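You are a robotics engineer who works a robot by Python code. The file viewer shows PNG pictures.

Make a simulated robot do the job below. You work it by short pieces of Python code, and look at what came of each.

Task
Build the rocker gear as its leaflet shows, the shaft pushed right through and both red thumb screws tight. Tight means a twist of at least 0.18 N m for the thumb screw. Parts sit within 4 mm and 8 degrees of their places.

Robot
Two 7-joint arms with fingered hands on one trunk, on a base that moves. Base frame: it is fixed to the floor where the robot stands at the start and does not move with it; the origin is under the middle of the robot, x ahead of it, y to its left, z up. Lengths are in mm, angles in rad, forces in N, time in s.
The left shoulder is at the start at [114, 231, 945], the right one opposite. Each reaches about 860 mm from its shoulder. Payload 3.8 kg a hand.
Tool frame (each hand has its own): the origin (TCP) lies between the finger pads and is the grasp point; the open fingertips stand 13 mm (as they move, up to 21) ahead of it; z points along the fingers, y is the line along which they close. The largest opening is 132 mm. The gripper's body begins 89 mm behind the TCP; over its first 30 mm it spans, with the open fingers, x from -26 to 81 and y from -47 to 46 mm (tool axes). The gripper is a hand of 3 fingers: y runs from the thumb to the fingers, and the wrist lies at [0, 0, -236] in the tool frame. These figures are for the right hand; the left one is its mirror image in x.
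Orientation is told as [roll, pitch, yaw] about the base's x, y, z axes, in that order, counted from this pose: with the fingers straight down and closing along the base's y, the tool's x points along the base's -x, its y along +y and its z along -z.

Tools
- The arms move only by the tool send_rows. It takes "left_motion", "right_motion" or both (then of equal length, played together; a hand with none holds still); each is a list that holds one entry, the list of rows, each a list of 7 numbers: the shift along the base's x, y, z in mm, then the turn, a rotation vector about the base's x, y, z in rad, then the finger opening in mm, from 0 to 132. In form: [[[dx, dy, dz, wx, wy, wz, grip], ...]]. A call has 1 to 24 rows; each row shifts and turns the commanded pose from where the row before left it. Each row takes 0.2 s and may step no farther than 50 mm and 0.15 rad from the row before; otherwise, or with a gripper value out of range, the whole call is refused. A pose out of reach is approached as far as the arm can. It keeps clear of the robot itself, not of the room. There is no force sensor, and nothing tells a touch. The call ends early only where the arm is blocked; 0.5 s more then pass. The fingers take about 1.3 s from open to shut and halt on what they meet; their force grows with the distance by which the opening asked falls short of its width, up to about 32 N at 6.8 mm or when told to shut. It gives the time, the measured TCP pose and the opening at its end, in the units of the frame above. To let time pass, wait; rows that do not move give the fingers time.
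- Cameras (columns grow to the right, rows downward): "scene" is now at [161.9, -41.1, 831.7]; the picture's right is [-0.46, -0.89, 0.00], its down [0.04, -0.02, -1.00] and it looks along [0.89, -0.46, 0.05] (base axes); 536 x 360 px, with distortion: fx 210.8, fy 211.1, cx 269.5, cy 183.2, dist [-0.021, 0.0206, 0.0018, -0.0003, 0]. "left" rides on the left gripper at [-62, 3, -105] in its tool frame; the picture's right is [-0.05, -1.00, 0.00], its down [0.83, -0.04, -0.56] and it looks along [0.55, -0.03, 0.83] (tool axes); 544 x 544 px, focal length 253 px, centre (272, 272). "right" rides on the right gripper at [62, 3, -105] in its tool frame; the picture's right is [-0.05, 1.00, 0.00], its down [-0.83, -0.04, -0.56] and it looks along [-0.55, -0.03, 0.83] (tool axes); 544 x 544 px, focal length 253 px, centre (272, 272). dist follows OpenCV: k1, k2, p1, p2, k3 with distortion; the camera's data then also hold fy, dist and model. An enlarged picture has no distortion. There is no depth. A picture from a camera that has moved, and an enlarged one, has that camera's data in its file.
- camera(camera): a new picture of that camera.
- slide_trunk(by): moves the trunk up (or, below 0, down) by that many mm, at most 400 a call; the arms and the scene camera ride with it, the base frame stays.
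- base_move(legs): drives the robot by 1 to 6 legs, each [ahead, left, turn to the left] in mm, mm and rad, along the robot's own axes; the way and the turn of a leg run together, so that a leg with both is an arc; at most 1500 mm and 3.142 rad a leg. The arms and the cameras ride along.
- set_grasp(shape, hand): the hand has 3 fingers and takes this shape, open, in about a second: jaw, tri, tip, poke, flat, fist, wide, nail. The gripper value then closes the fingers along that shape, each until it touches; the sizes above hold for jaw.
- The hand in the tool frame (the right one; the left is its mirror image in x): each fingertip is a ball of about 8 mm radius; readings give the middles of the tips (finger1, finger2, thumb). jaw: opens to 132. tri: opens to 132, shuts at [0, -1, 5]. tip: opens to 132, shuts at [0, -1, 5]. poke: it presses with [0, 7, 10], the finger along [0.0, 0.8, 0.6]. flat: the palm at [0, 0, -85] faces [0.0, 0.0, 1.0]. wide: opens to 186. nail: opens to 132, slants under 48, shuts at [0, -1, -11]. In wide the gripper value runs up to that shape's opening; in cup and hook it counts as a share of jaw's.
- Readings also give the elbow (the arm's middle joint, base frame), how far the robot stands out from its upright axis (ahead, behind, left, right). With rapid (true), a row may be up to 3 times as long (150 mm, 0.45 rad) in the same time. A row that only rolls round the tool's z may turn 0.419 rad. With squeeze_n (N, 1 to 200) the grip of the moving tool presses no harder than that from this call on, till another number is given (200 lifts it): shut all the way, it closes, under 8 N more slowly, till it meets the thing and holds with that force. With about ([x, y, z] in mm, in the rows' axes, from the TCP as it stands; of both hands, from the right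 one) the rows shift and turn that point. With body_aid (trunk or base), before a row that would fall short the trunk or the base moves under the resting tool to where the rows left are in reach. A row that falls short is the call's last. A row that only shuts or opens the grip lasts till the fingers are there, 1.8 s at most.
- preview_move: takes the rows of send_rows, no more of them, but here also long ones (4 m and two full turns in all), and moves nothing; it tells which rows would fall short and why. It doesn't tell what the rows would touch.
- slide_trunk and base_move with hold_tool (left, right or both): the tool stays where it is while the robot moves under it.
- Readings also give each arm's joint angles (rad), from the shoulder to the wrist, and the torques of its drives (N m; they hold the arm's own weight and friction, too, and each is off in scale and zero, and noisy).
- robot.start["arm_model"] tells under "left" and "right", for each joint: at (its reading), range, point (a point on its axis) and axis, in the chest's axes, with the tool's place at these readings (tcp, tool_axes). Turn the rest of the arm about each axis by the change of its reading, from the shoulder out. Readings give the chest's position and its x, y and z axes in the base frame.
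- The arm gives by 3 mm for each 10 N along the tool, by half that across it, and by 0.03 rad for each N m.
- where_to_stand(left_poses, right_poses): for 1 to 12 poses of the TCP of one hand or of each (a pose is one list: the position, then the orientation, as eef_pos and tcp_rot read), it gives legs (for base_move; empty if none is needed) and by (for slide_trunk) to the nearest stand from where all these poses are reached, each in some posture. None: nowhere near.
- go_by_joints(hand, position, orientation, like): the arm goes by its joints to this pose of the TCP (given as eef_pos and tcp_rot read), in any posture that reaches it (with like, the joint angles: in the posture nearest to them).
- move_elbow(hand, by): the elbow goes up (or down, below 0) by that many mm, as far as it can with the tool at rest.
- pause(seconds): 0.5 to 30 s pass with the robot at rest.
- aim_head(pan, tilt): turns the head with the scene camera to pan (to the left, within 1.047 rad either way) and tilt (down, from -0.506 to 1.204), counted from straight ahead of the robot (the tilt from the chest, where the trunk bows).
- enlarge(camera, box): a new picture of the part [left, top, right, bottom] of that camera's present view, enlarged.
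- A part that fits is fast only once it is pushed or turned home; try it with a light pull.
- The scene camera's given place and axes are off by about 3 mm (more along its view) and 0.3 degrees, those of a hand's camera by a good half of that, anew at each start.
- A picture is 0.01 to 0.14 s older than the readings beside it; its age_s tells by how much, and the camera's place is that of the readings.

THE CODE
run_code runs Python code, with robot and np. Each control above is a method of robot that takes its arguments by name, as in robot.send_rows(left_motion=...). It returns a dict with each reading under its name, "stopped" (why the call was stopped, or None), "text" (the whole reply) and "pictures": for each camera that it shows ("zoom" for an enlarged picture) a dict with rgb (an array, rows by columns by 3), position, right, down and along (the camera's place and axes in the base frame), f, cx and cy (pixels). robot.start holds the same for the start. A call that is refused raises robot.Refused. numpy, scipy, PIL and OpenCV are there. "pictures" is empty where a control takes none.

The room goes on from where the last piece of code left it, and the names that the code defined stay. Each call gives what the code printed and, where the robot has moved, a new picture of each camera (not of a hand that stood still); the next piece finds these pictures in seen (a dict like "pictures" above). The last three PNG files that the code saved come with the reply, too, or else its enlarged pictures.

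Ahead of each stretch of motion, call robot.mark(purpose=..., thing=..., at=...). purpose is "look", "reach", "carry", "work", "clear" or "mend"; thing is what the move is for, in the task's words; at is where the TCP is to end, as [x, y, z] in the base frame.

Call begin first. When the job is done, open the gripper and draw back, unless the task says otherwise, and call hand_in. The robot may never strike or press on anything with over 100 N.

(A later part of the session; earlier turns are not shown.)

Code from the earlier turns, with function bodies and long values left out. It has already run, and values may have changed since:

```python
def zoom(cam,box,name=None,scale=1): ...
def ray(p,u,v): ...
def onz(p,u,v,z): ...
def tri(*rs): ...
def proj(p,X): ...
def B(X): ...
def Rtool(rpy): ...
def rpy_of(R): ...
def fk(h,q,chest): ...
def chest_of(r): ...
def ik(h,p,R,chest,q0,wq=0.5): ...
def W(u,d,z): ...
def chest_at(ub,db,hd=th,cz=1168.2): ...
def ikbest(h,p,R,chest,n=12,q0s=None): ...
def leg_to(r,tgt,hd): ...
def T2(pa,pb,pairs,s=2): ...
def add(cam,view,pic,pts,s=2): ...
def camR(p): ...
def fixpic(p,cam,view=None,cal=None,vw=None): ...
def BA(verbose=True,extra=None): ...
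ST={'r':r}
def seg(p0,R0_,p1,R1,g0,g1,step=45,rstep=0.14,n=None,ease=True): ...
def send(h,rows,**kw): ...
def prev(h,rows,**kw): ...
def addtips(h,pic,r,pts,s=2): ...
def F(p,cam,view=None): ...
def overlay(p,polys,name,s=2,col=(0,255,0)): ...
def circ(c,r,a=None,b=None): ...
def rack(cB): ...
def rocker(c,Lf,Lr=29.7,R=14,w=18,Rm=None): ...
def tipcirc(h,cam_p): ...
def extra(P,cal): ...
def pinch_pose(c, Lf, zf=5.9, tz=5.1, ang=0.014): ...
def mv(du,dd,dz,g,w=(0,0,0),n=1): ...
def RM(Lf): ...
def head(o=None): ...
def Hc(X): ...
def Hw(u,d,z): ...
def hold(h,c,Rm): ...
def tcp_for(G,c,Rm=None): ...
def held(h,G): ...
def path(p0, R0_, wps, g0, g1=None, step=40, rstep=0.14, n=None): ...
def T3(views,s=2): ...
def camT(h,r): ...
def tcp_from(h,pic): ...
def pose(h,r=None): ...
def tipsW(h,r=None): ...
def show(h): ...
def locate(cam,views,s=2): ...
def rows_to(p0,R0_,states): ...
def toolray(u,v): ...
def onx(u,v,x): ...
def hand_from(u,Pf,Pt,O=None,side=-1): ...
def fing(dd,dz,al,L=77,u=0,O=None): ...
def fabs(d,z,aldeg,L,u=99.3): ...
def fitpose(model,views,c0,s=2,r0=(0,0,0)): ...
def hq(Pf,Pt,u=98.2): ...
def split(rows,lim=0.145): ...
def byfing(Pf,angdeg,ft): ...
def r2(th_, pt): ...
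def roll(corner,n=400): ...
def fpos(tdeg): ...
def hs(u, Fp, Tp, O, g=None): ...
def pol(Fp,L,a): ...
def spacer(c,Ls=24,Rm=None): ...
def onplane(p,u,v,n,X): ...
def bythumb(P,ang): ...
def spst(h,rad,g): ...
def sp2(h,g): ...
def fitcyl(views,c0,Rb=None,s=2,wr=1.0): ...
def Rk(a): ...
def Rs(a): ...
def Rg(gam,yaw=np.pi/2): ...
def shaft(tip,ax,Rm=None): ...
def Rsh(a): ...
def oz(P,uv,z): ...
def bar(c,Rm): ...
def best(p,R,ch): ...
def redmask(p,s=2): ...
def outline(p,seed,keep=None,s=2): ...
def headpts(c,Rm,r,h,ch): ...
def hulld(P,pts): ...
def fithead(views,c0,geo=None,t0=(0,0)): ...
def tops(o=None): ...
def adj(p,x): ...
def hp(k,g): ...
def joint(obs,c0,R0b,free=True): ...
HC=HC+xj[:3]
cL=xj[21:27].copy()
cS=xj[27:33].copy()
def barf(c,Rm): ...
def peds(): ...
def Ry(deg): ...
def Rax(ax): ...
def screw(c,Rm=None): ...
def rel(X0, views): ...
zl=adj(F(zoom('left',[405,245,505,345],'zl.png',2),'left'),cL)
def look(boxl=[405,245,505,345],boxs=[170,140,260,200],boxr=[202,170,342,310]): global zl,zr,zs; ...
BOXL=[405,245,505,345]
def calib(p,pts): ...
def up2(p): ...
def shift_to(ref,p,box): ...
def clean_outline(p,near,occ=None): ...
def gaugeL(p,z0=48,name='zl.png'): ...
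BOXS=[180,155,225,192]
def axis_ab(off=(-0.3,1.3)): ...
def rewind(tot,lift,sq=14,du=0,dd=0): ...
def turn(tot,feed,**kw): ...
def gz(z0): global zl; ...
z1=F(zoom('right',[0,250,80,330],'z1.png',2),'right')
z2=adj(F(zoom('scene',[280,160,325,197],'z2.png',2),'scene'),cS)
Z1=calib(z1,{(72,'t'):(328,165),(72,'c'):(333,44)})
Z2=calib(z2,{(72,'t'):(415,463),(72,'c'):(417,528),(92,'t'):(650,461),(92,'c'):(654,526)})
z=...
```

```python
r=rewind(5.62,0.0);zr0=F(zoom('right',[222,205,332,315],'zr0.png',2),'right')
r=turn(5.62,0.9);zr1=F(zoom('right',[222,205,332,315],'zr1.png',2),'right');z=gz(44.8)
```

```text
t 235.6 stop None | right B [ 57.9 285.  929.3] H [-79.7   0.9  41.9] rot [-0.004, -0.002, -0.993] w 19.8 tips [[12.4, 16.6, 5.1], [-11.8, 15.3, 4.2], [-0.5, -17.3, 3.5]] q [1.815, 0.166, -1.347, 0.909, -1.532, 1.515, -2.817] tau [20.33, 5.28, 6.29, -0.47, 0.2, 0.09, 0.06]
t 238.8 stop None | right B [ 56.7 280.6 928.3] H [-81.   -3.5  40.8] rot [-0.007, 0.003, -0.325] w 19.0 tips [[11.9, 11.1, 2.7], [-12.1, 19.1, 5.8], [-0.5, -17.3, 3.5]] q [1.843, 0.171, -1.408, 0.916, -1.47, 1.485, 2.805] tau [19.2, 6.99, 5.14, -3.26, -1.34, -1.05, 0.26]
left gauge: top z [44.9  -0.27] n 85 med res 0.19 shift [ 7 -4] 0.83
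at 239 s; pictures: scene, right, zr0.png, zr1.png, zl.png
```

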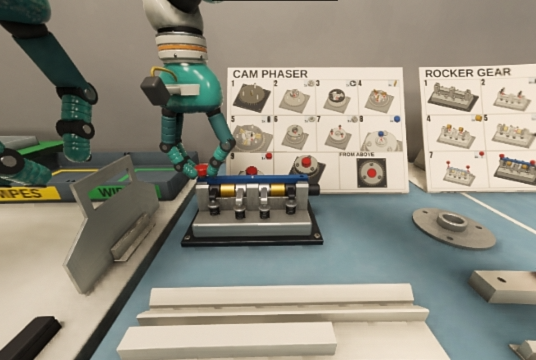

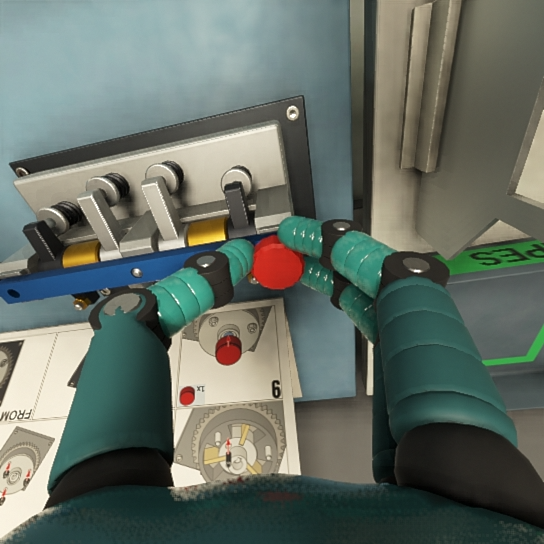

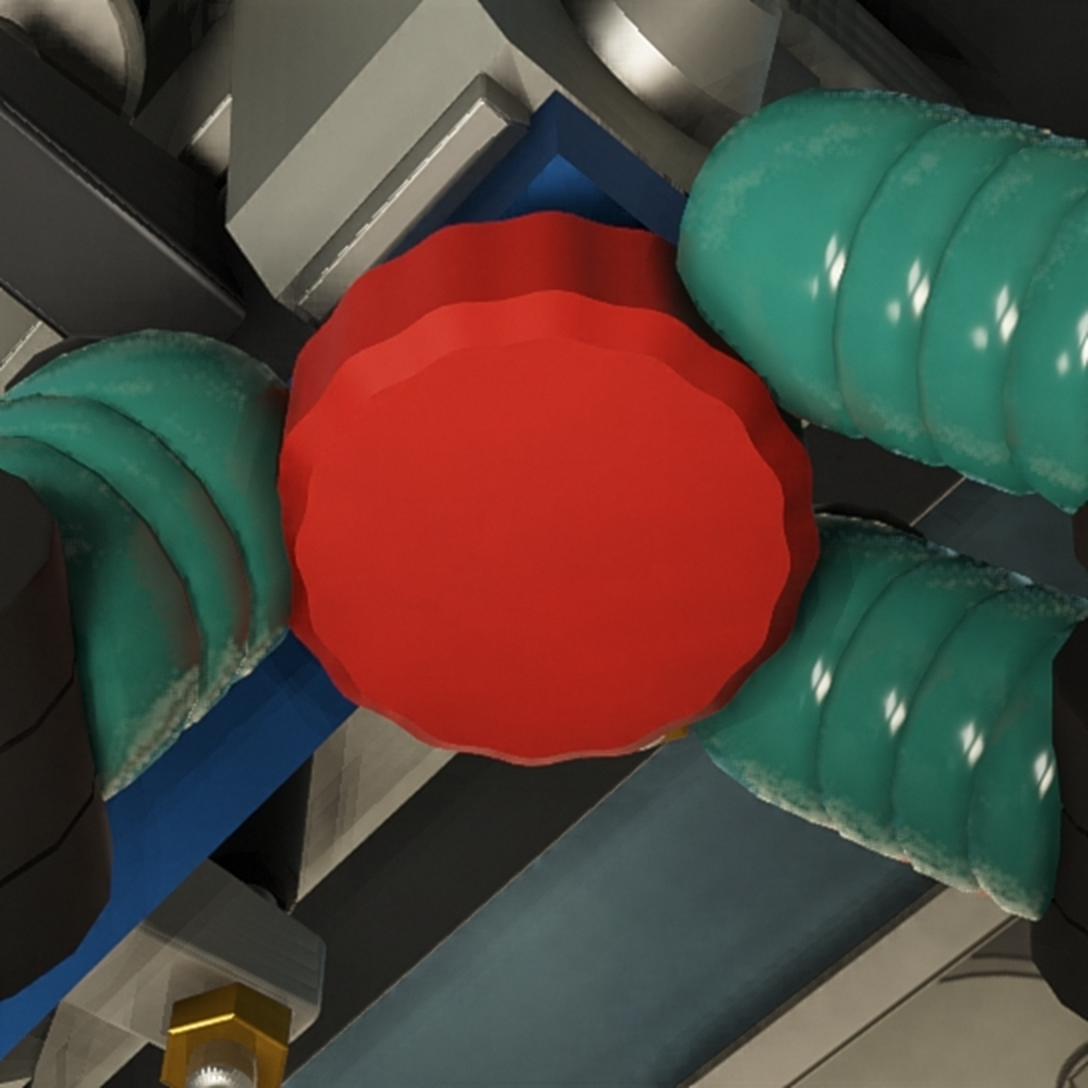

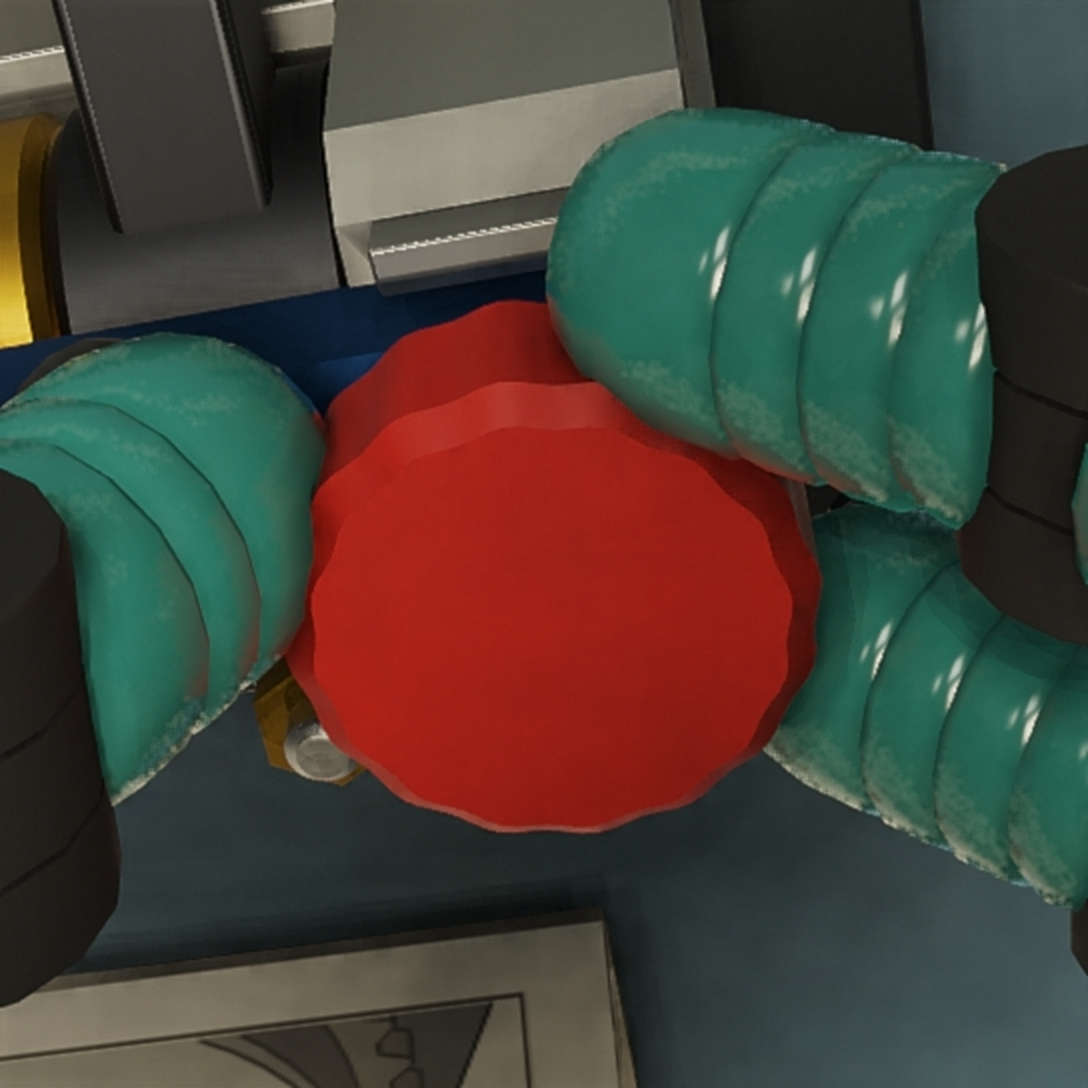

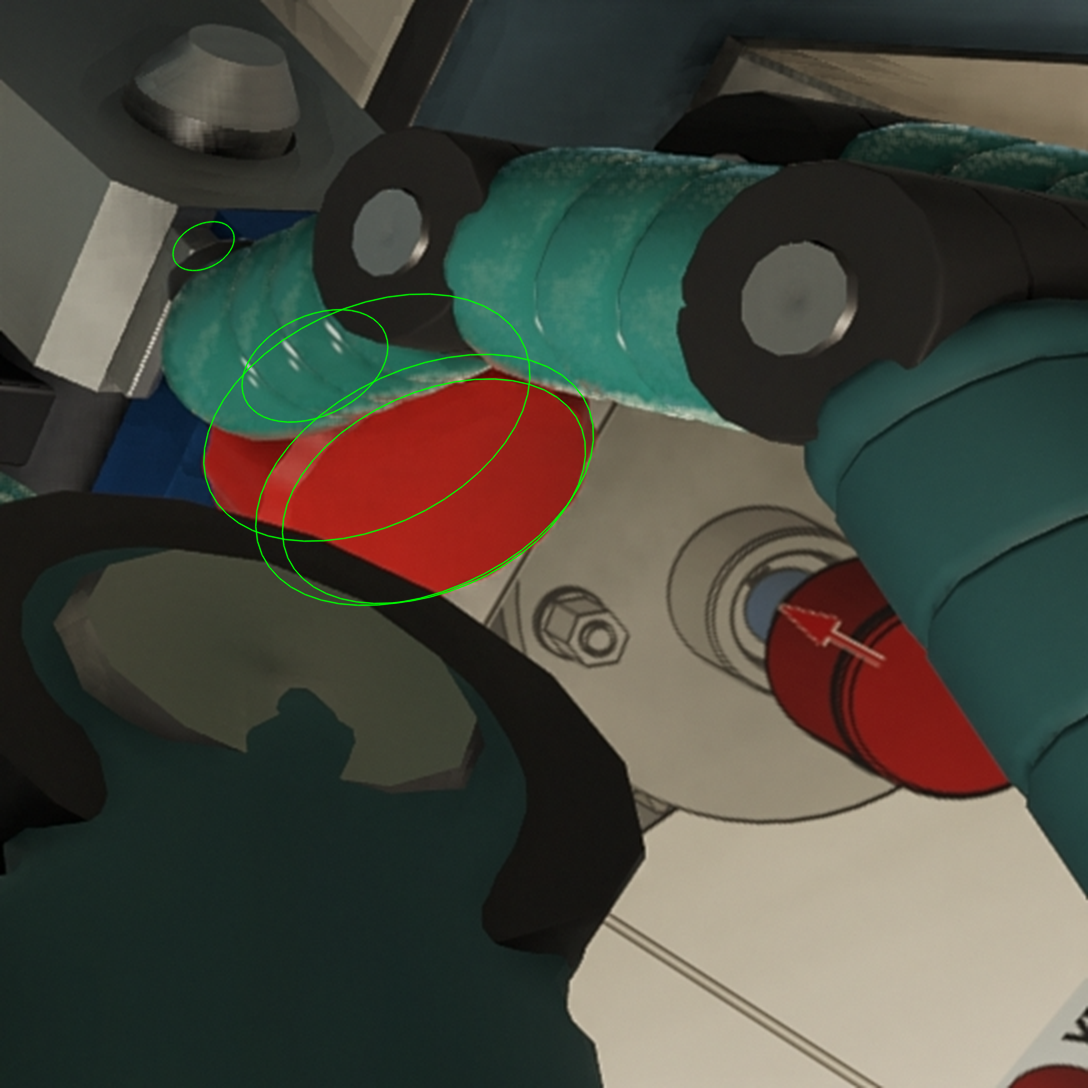

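```python
zs=adj(F(zoom('scene',BOXS,'zs.png',2),'scene'),cS)
print(ST['r']['text'])
```

```text
time: 238.8
left_eef_pos: [1067.2, -325.6, 1000.8]
left_tcp_rot: [-0.006, -0.002, 1.381]
left_width: 32.8
left_shape: jaw
left_fingertips: [[-12.0, 25.4, 5.5], [12.4, 25.4, 4.7], [0.3, -26.3, 4.4]]
left_joint angles: [2.307, 1.237, -1.99, 2.251, -1.222, 1.121, 1.274]
left_joint torques: [9.89, -0.68, 5.08, -2.76, -0.06, 0.04, -0.23]
left_elbow: [1009.1, -58.6, 1358.8]
right_eef_pos: [1205.7, -423.1, 927.4]
right_tcp_rot: [-0.008, 0.003, -0.329]
right_width: 19.0
right_shape: jaw
right_fingertips: [[11.9, 11.1, 2.7], [-12.1, 19.1, 5.8], [-0.5, -17.3, 3.5]]
right_joint angles: [1.843, 0.171, -1.408, 0.916, -1.47, 1.485, 2.805]
right_joint torques: [19.2, 6.99, 5.14, -3.26, -1.34, -1.05, 0.26]
right_elbow: [1001.5, -633.6, 1192.4]
right joints allow a turn about the tool's z of: [0.175, -5.76]
trunk travel left (down, up): [-464.0, 17.0]
robot x, y, heading: [686.7, -426.9, -0.206]
stands out: [557.0, 280.0, 502.0, 313.0]
chest position: [683.5, -425.9, 1169.4]
chest axes: [[0.9591, -0.1998, -0.2004], [0.204, 0.979, 0.0002], [0.1961, -0.041, 0.9797]]
head pan, tilt: [0.002, 0.449]
at 239 s; pictures: zs.png
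```

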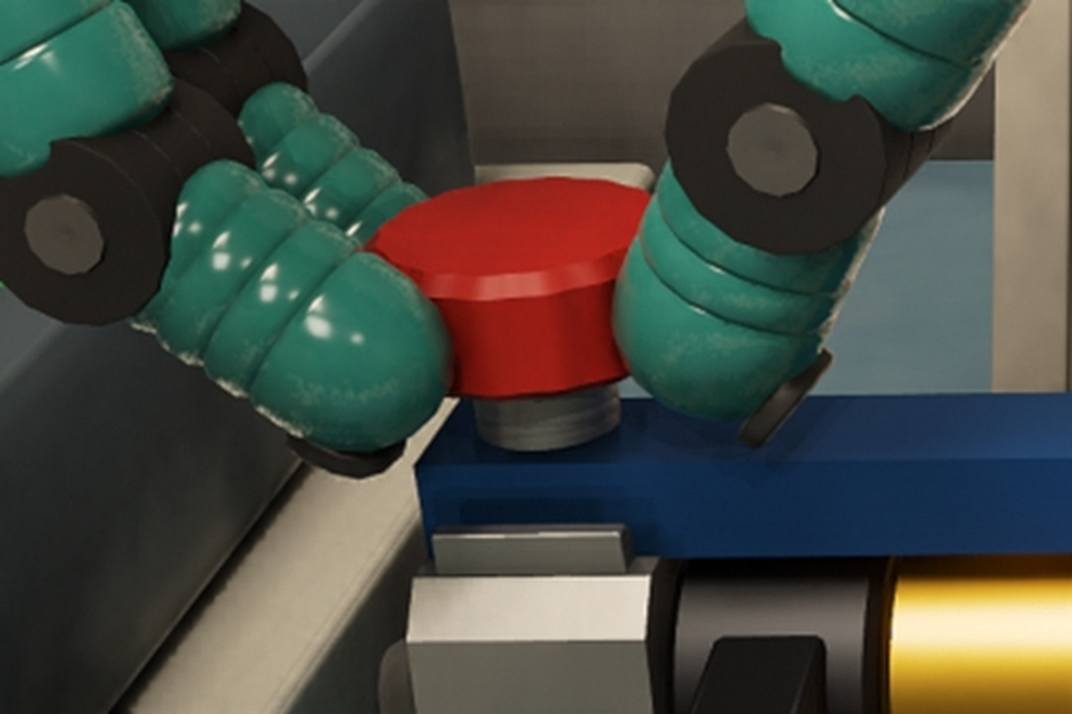

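```python
r=rewind(2.05,0.3,sq=30)
BOXR=[222,205,332,315]
zr0=F(zoom('right',BOXR,'zr0.png',2),'right')
r=send('right',[[0,0,0,0,0,0,0],[0,0,0,0,0,-0.1,0],[0,0,0,0,0,-0.1,0]],about=axis_ab())
zr1=F(zoom('right',BOXR,'zr1.png',2),'right');z=gz(44.8)
```

```text
t 242.5 stop None | right B [ 55.  285.4 929. ] H [-82.6   1.4  41.6] rot [-0.004, -0.002, 1.725] w 16.3 tips [[12.0, 13.0, 5.2], [-12.3, 15.0, 4.7], [0.0, -17.2, 3.7]] q [1.831, 0.171, -1.377, 0.911, -1.504, 1.489, 0.75] tau [17.48, 3.82, 5.36, -0.9, 0.19, 0.15, 0.02]
t 243.7 stop None | right B [ 56.5 286.  927.1] H [-81.1   2.   39.7] rot [-0.002, -0.002, 1.533] w 16.3 tips [[11.5, 13.1, 5.4], [-12.3, 15.0, 4.7], [0.0, -17.2, 3.7]] q [1.831, 0.171, -1.381, 0.909, -1.499, 1.487, 0.937] tau [17.54, 4.6, 5.04, -1.24, 0.16, 0.46, 0.34]
left gauge: top z [44.91 -0.06] n 110 med res 0.25 shift [-1  1] 0.85
at 244 s; pictures: scene, right, zr0.png, zr1.png, zl.png
```

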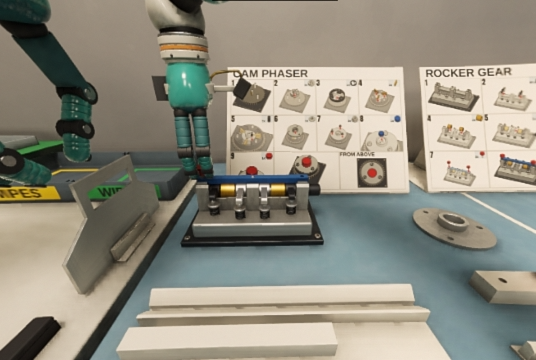

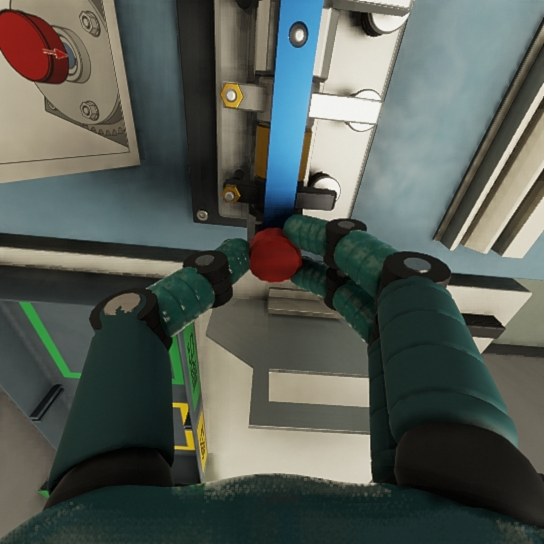

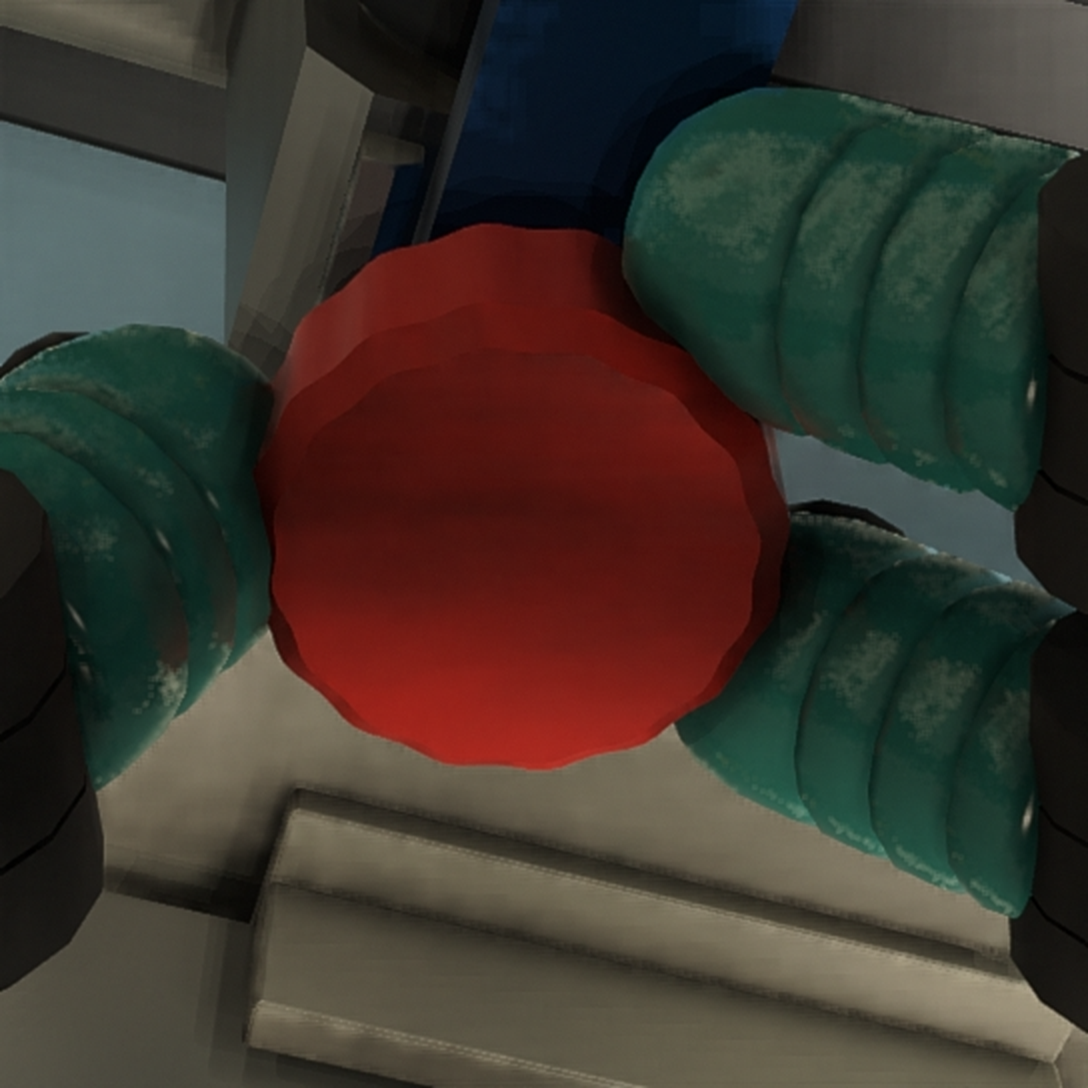

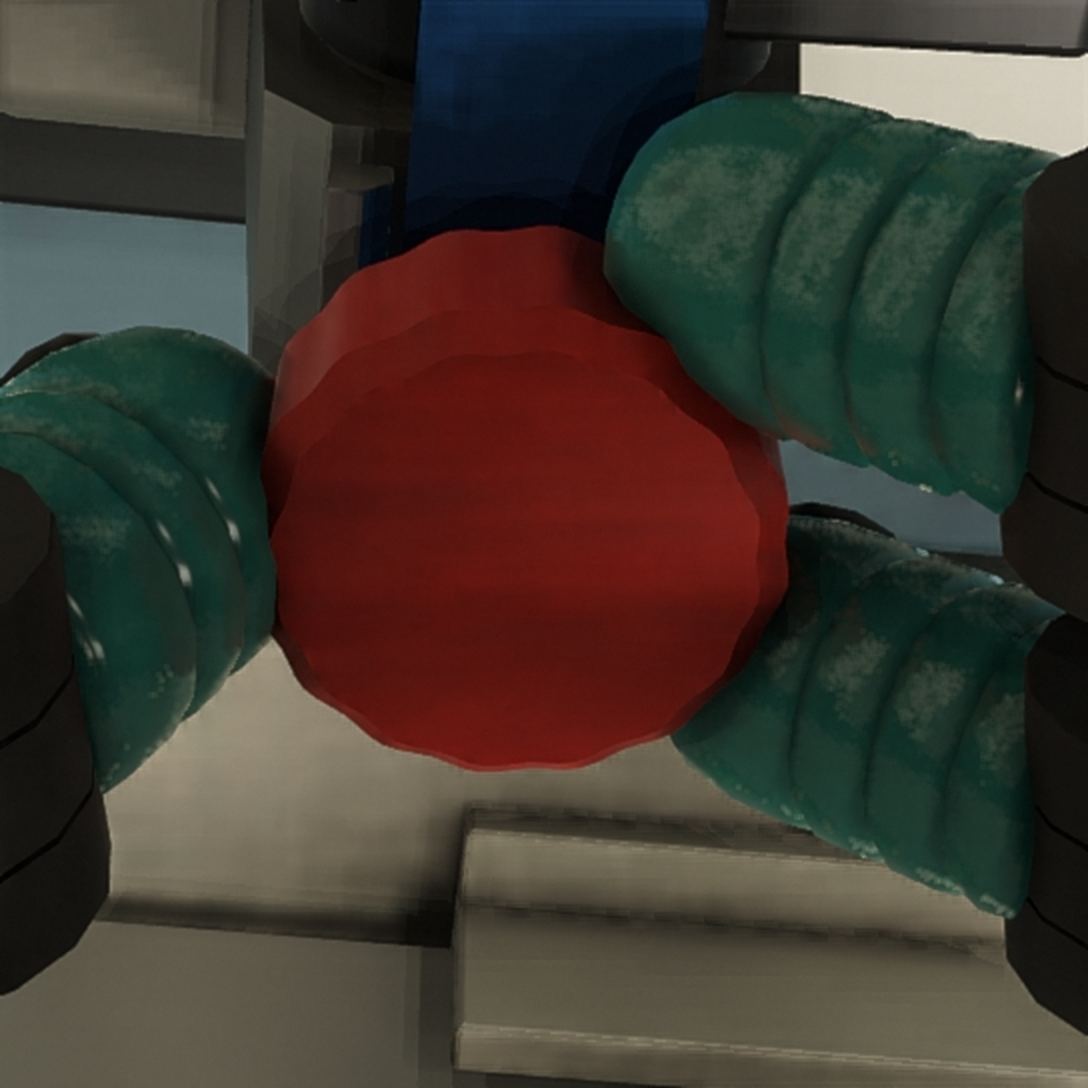

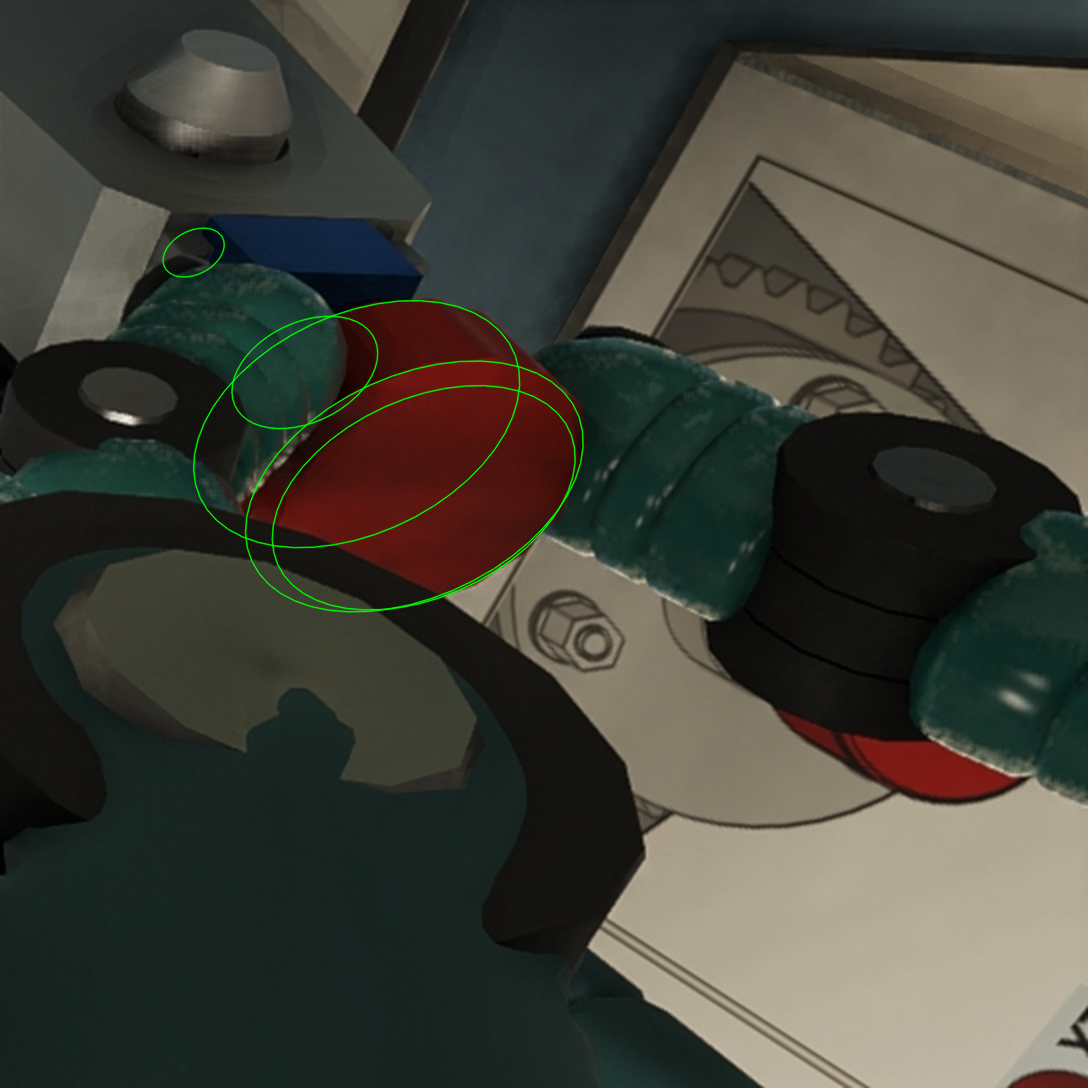

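```python
r=send('right',[[0,0,0,0,0,-0.08,0],[0,0,0,0,0,-0.08,0]],about=axis_ab())
zr2=F(zoom('right',BOXR,'zr2.png',2),'right')
def lobes(p,z):
    # phase of the head's lobes in the bench frame, from its outline
    pts=clean_outline(p,(np.array([544,520]),250))
    X=np.array([Hc(onz(p,(x+.5)/2,(y+.5)/2,HC[2]+z))[:2] for x,y in pts])
    return X
```

```text
t 244.4 stop None | right B [ 57.2 284.6 927.8] H [-80.4   0.5  40.3] rot [0.0, -0.001, 1.373] w 16.3 tips [[11.5, 13.1, 5.4], [-12.3, 15.0, 4.7], [0.0, -17.2, 3.7]] q [1.831, 0.173, -1.384, 0.908, -1.496, 1.487, 1.096] tau [17.19, 5.91, 4.57, -0.83, 0.15, 0.57, 0.37]
at 244 s; pictures: scene, right, zr2.png
```

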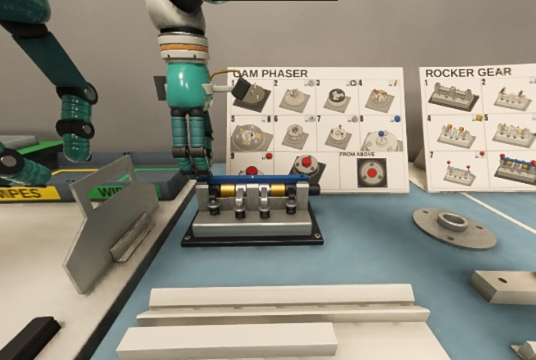

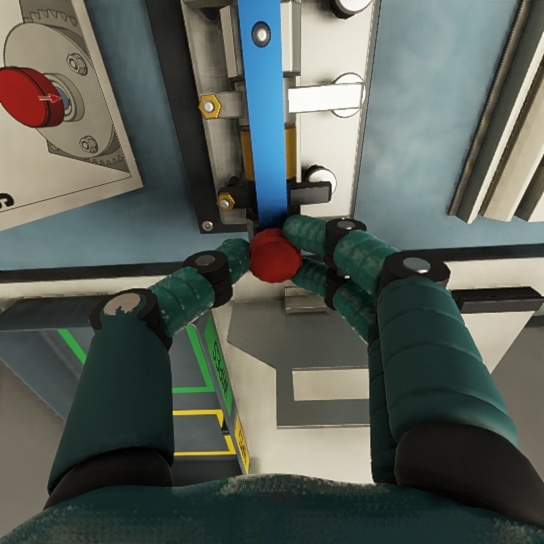

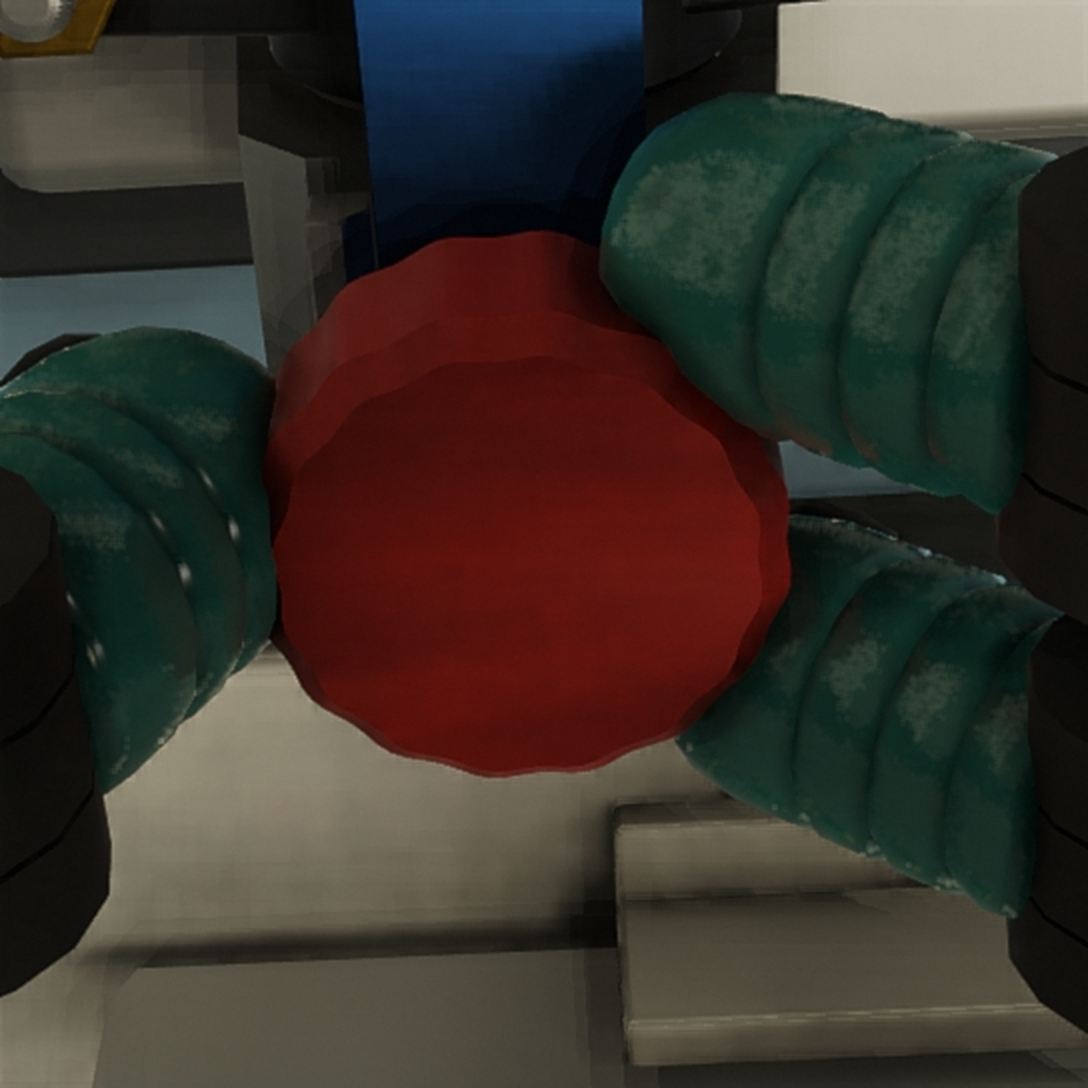

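```python
r=send('right',[[0,0,0,0,0,-0.12,0]],about=axis_ab())
zr3=F(zoom('right',BOXR,'zr3.png',2),'right')
```

```text
t 244.9 stop None | right B [ 56.5 284.5 928.9] H [-81.1   0.4  41.5] rot [-0.004, -0.003, 1.26] w 16.3 tips [[11.5, 13.1, 5.4], [-12.3, 15.0, 4.7], [0.0, -17.2, 3.7]] q [1.834, 0.175, -1.388, 0.915, -1.496, 1.484, 1.216] tau [18.76, 5.13, 5.54, -1.2, 0.13, 0.38, 0.43]
at 245 s; pictures: scene, right, zr3.png
```

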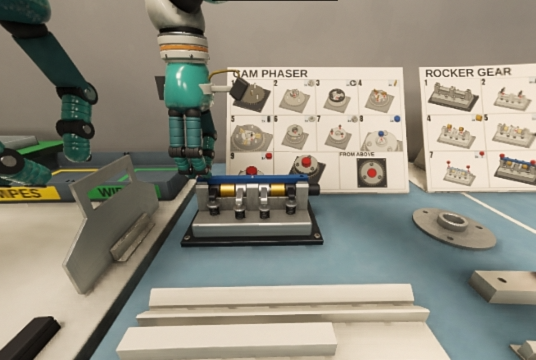

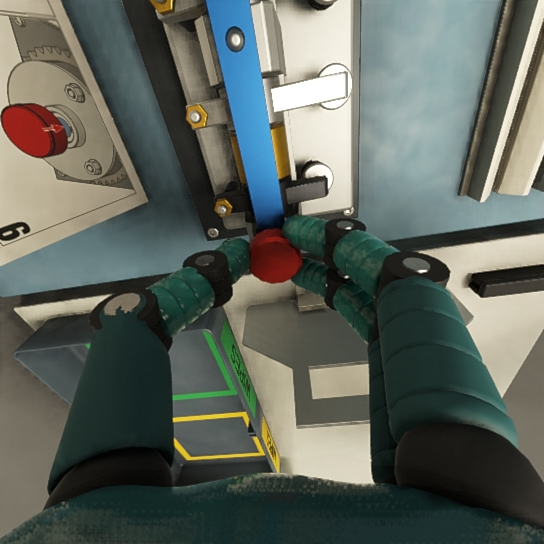

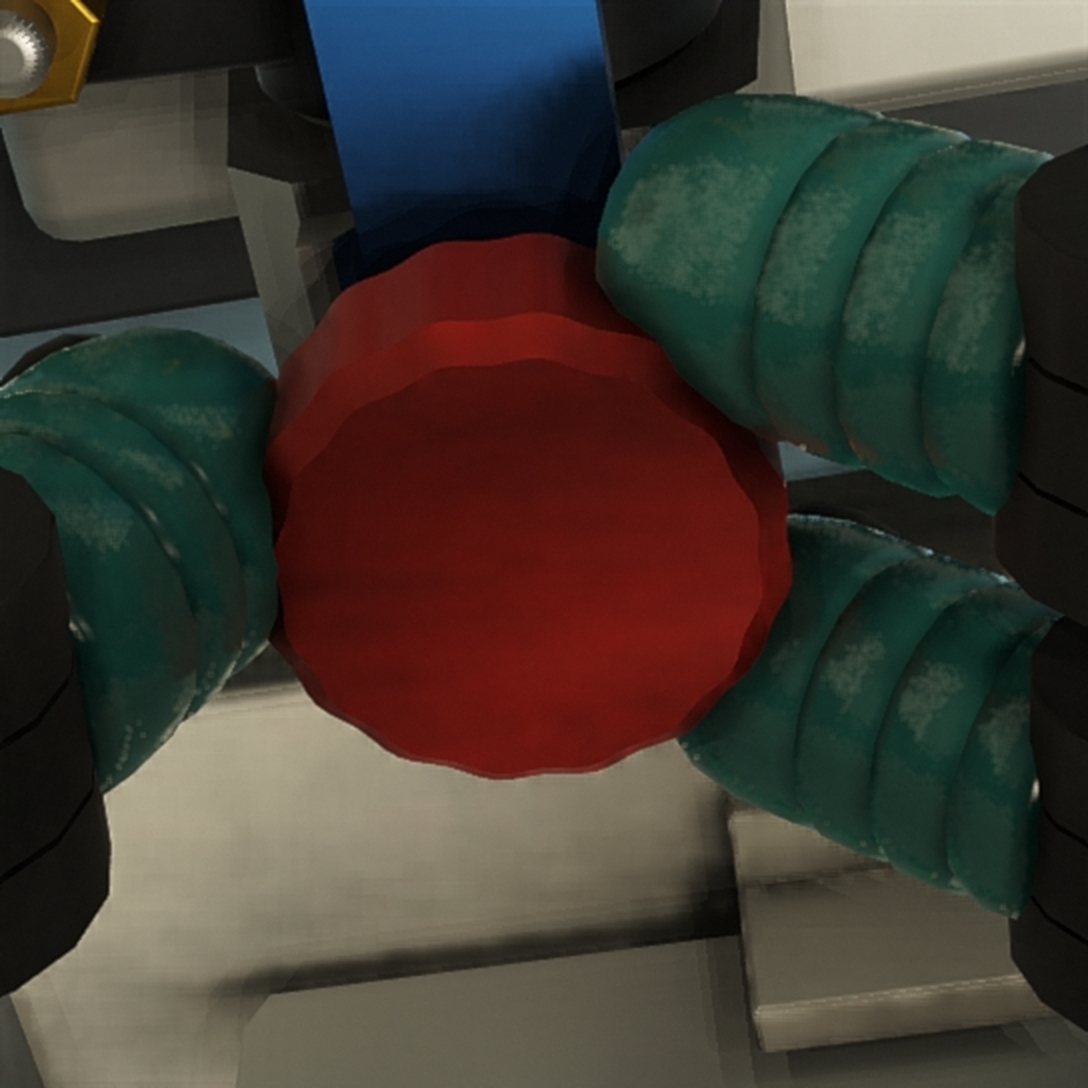

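```python
S2=W(492.7,140.2,861.7);Rp=Ry(225);Pg=S2+[0,0,-0.8]-Rp@np.array([0,1.5,0])
p0,R0_=pose('right')
robot.mark(purpose='clear',thing='first red thumb screw',at=[float(v) for v in p0+[0,0,35]])
rows=path(p0,R0_,[(p0+[0,0,30],R0_),(Hw(-45,-14,88),Ry(98)),(W(330,190,958),Ry(175)),(W(475,146,922),Ry(217)),(Pg+[0,0,34],Rp)],36,36,step=40,rstep=0.145,n=22)
print(max(np.linalg.norm(w[3:6]) for w in rows),max(np.linalg.norm(w[:3]) for w in rows),np.round(rows[:3],2))
r=send('right',mv(0,0,0,36),squeeze_n=200)
robot.mark(purpose='reach',thing='second red thumb screw',at=[float(v) for v in Pg])
r=send('right',rows)
zr=F(zoom('right',[182,130,362,310],'zr.png',2),'right')
zs=adj(F(zoom('scene',BOXS,'zs.png',2),'scene'),cS);z=gz(44.8)
```

```text
0.12612096371616874 26.79656749955358 [[  0.     0.    17.4    0.     0.     0.    36.  ]
 [ -6.27  -9.92  17.6   -0.     0.     0.08  36.  ]
 [ -9.84 -15.56   7.83  -0.     0.     0.13  36.  ]]
t 246.8 stop None | right B [ 56.9 284.7 928.3] H [-80.7   0.7  40.8] rot [-0.003, -0.001, 1.245] w 35.6 tips [[11.7, 26.1, 5.1], [-11.8, 25.7, 5.5], [0.3, -27.4, 4.8]] q [1.833, 0.173, -1.388, 0.909, -1.496, 1.484, 1.227] tau [17.44, 4.26, 5.01, -0.73, 0.02, -0.02, 0.08]
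t 251.6 stop None | right B [492.7 139.7 894.7] H [ 352.9 -150.7    7.2] rot [-0.002, 0.002, -2.555] w 35.5 tips [[11.7, 26.1, 5.1], [-11.8, 25.7, 5.5], [0.3, -27.4, 4.8]] q [1.302, 1.578, -1.278, 2.162, -1.581, 1.276, -1.463] tau [9.0, 5.92, 5.77, -0.67, -0.01, -0.01, 0.09]
left gauge: top z [45.07 -0.23] n 142 med res 0.11 shift [ 2 -3] 0.97
at 252 s; pictures: scene, right, zr.png, zs.png, zl.png
```

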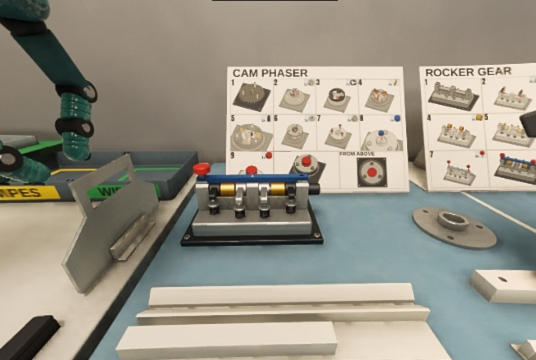

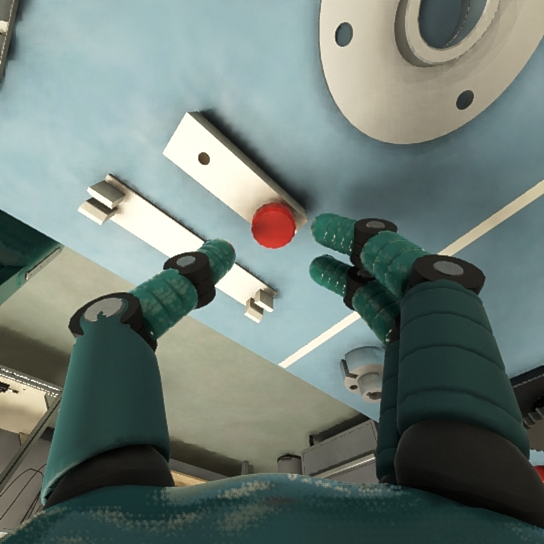

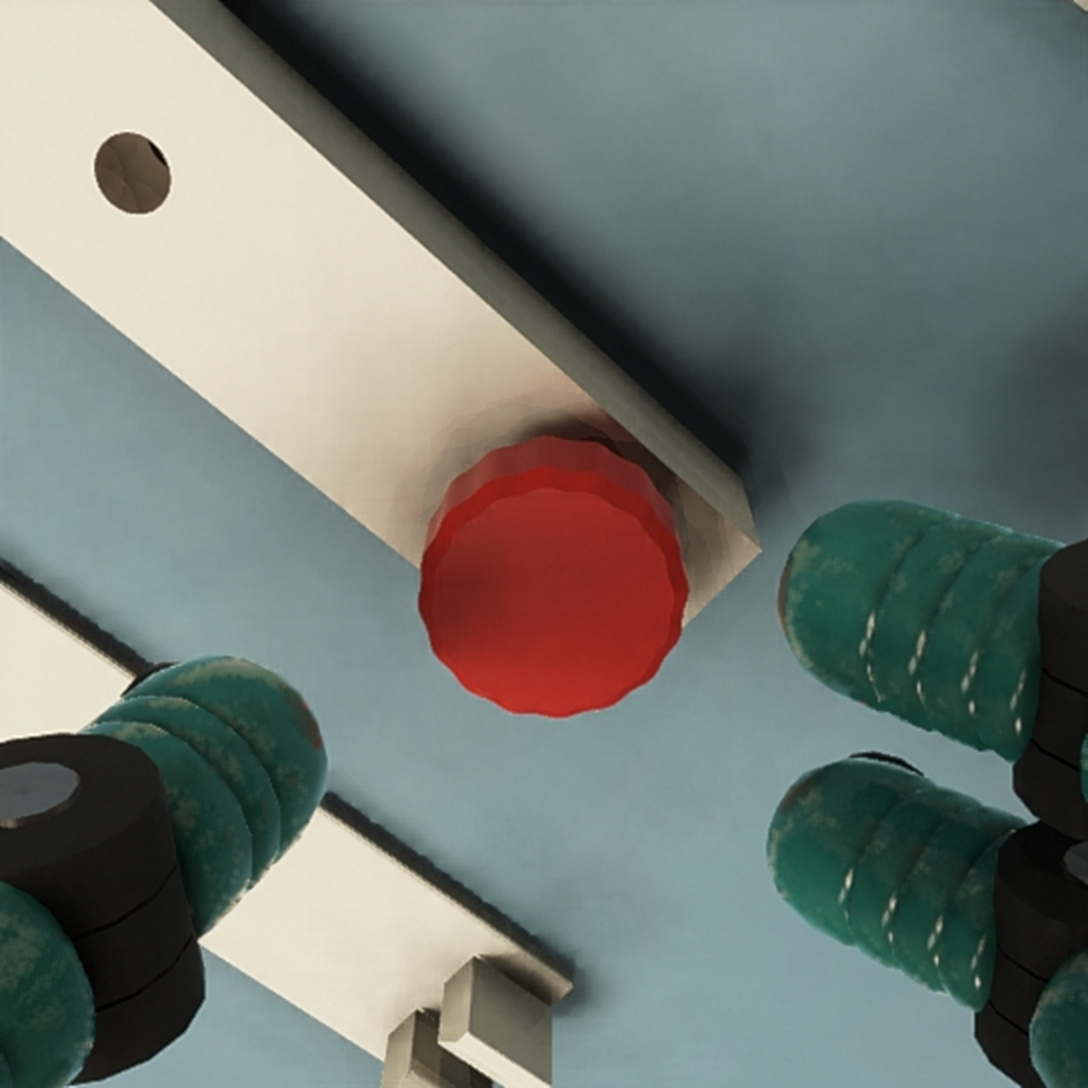

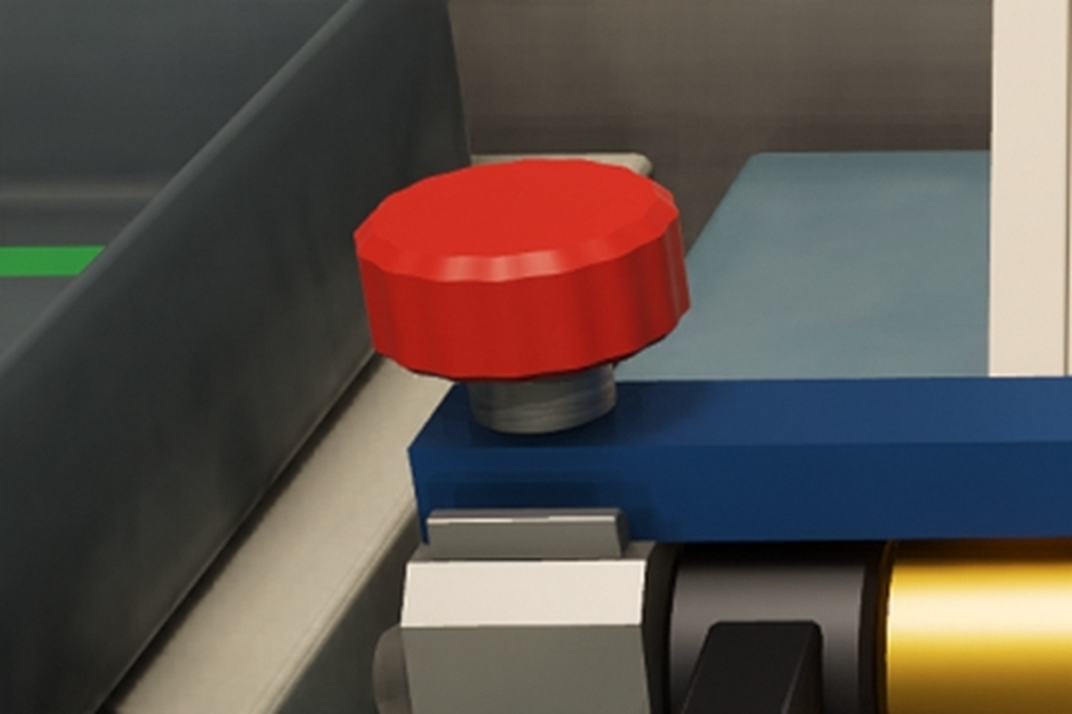

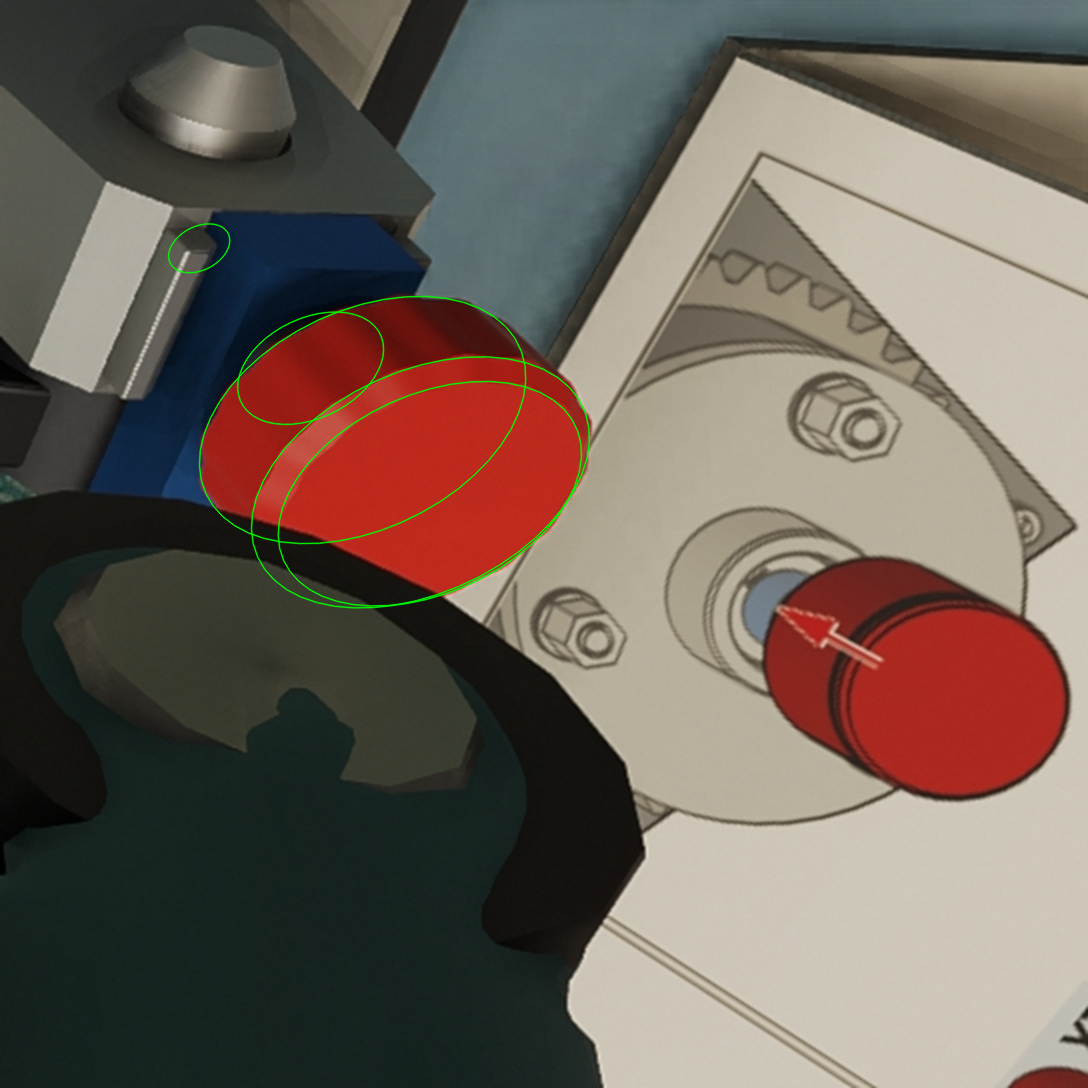

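```python
for dz in(-1.5,0,1.5):
    a=oz(zr,(553,601),861.7+dz);b=oz(zr,(133,172),843.3+dz);c=oz(zr,(762,549),843.3+dz);print(dz,a.round(1),b.round(1),c.round(1),np.linalg.norm((a-b)[:2]).round(2),(c-b).round(2))
```

```text
-1.5 [493.3 139.5 860.2] [439.4 139.1 841.8] [511.6 153.2 841.8] 53.86 [72.16 14.09  0.  ]
0 [492.8 140.  861.7] [439.5 139.5 843.3] [511.  153.5 843.3] 53.29 [71.47 13.95  0.  ]
1.5 [492.3 140.5 863.2] [439.6 140.  844.8] [510.4 153.8 844.8] 52.72 [70.79 13.82  0.  ]
at 252 s; pictures: none, as the robot has not moved
```

```python
S2=W(492.7,140.1,862.0);Pg=S2+[0,0,-0.9]-Rp@np.array([0,1.3,0])
p0,R0_=pose('right')
rows=path(p0,R0_,[(Pg+[0,0,14],Rp),(Pg,Rp)],31,31,n=4)
r=send('right',rows)
r=send('right',mv(0,0,0,0),squeeze_n=14)
zr=F(zoom('right',[202,190,342,330],'zr.png',2),'right')
zl=adj(F(zoom('left',[235,400,295,460],'zl.png',2),'left'),cL)
```

```text
t 252.8 stop None | right B [492.1 139.2 861. ] H [ 352.3 -151.1  -26.4] rot [0.004, -0.0, -2.539] w 29.7 tips [[12.3, 23.0, 4.9], [-11.2, 23.2, 5.7], [-0.1, -23.4, 4.6]] q [1.243, 1.531, -1.307, 2.142, -1.665, 1.229, -1.454] tau [9.2, 6.82, 5.95, 0.4, 0.0, -0.1, 0.07]
t 254.0 stop None | right B [491.8 139.  861.2] H [ 352.  -151.4  -26.3] rot [0.003, -0.0, -2.539] w 17.7 tips [[12.0, 17.1, 5.3], [-11.8, 16.1, 5.0], [0.3, -17.5, 4.6]] q [1.243, 1.531, -1.307, 2.142, -1.665, 1.227, -1.454] tau [9.29, 6.57, 6.05, -0.32, -0.1, 0.08, 0.07]
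at 254 s; pictures: scene, right, zr.png, zl.png
```

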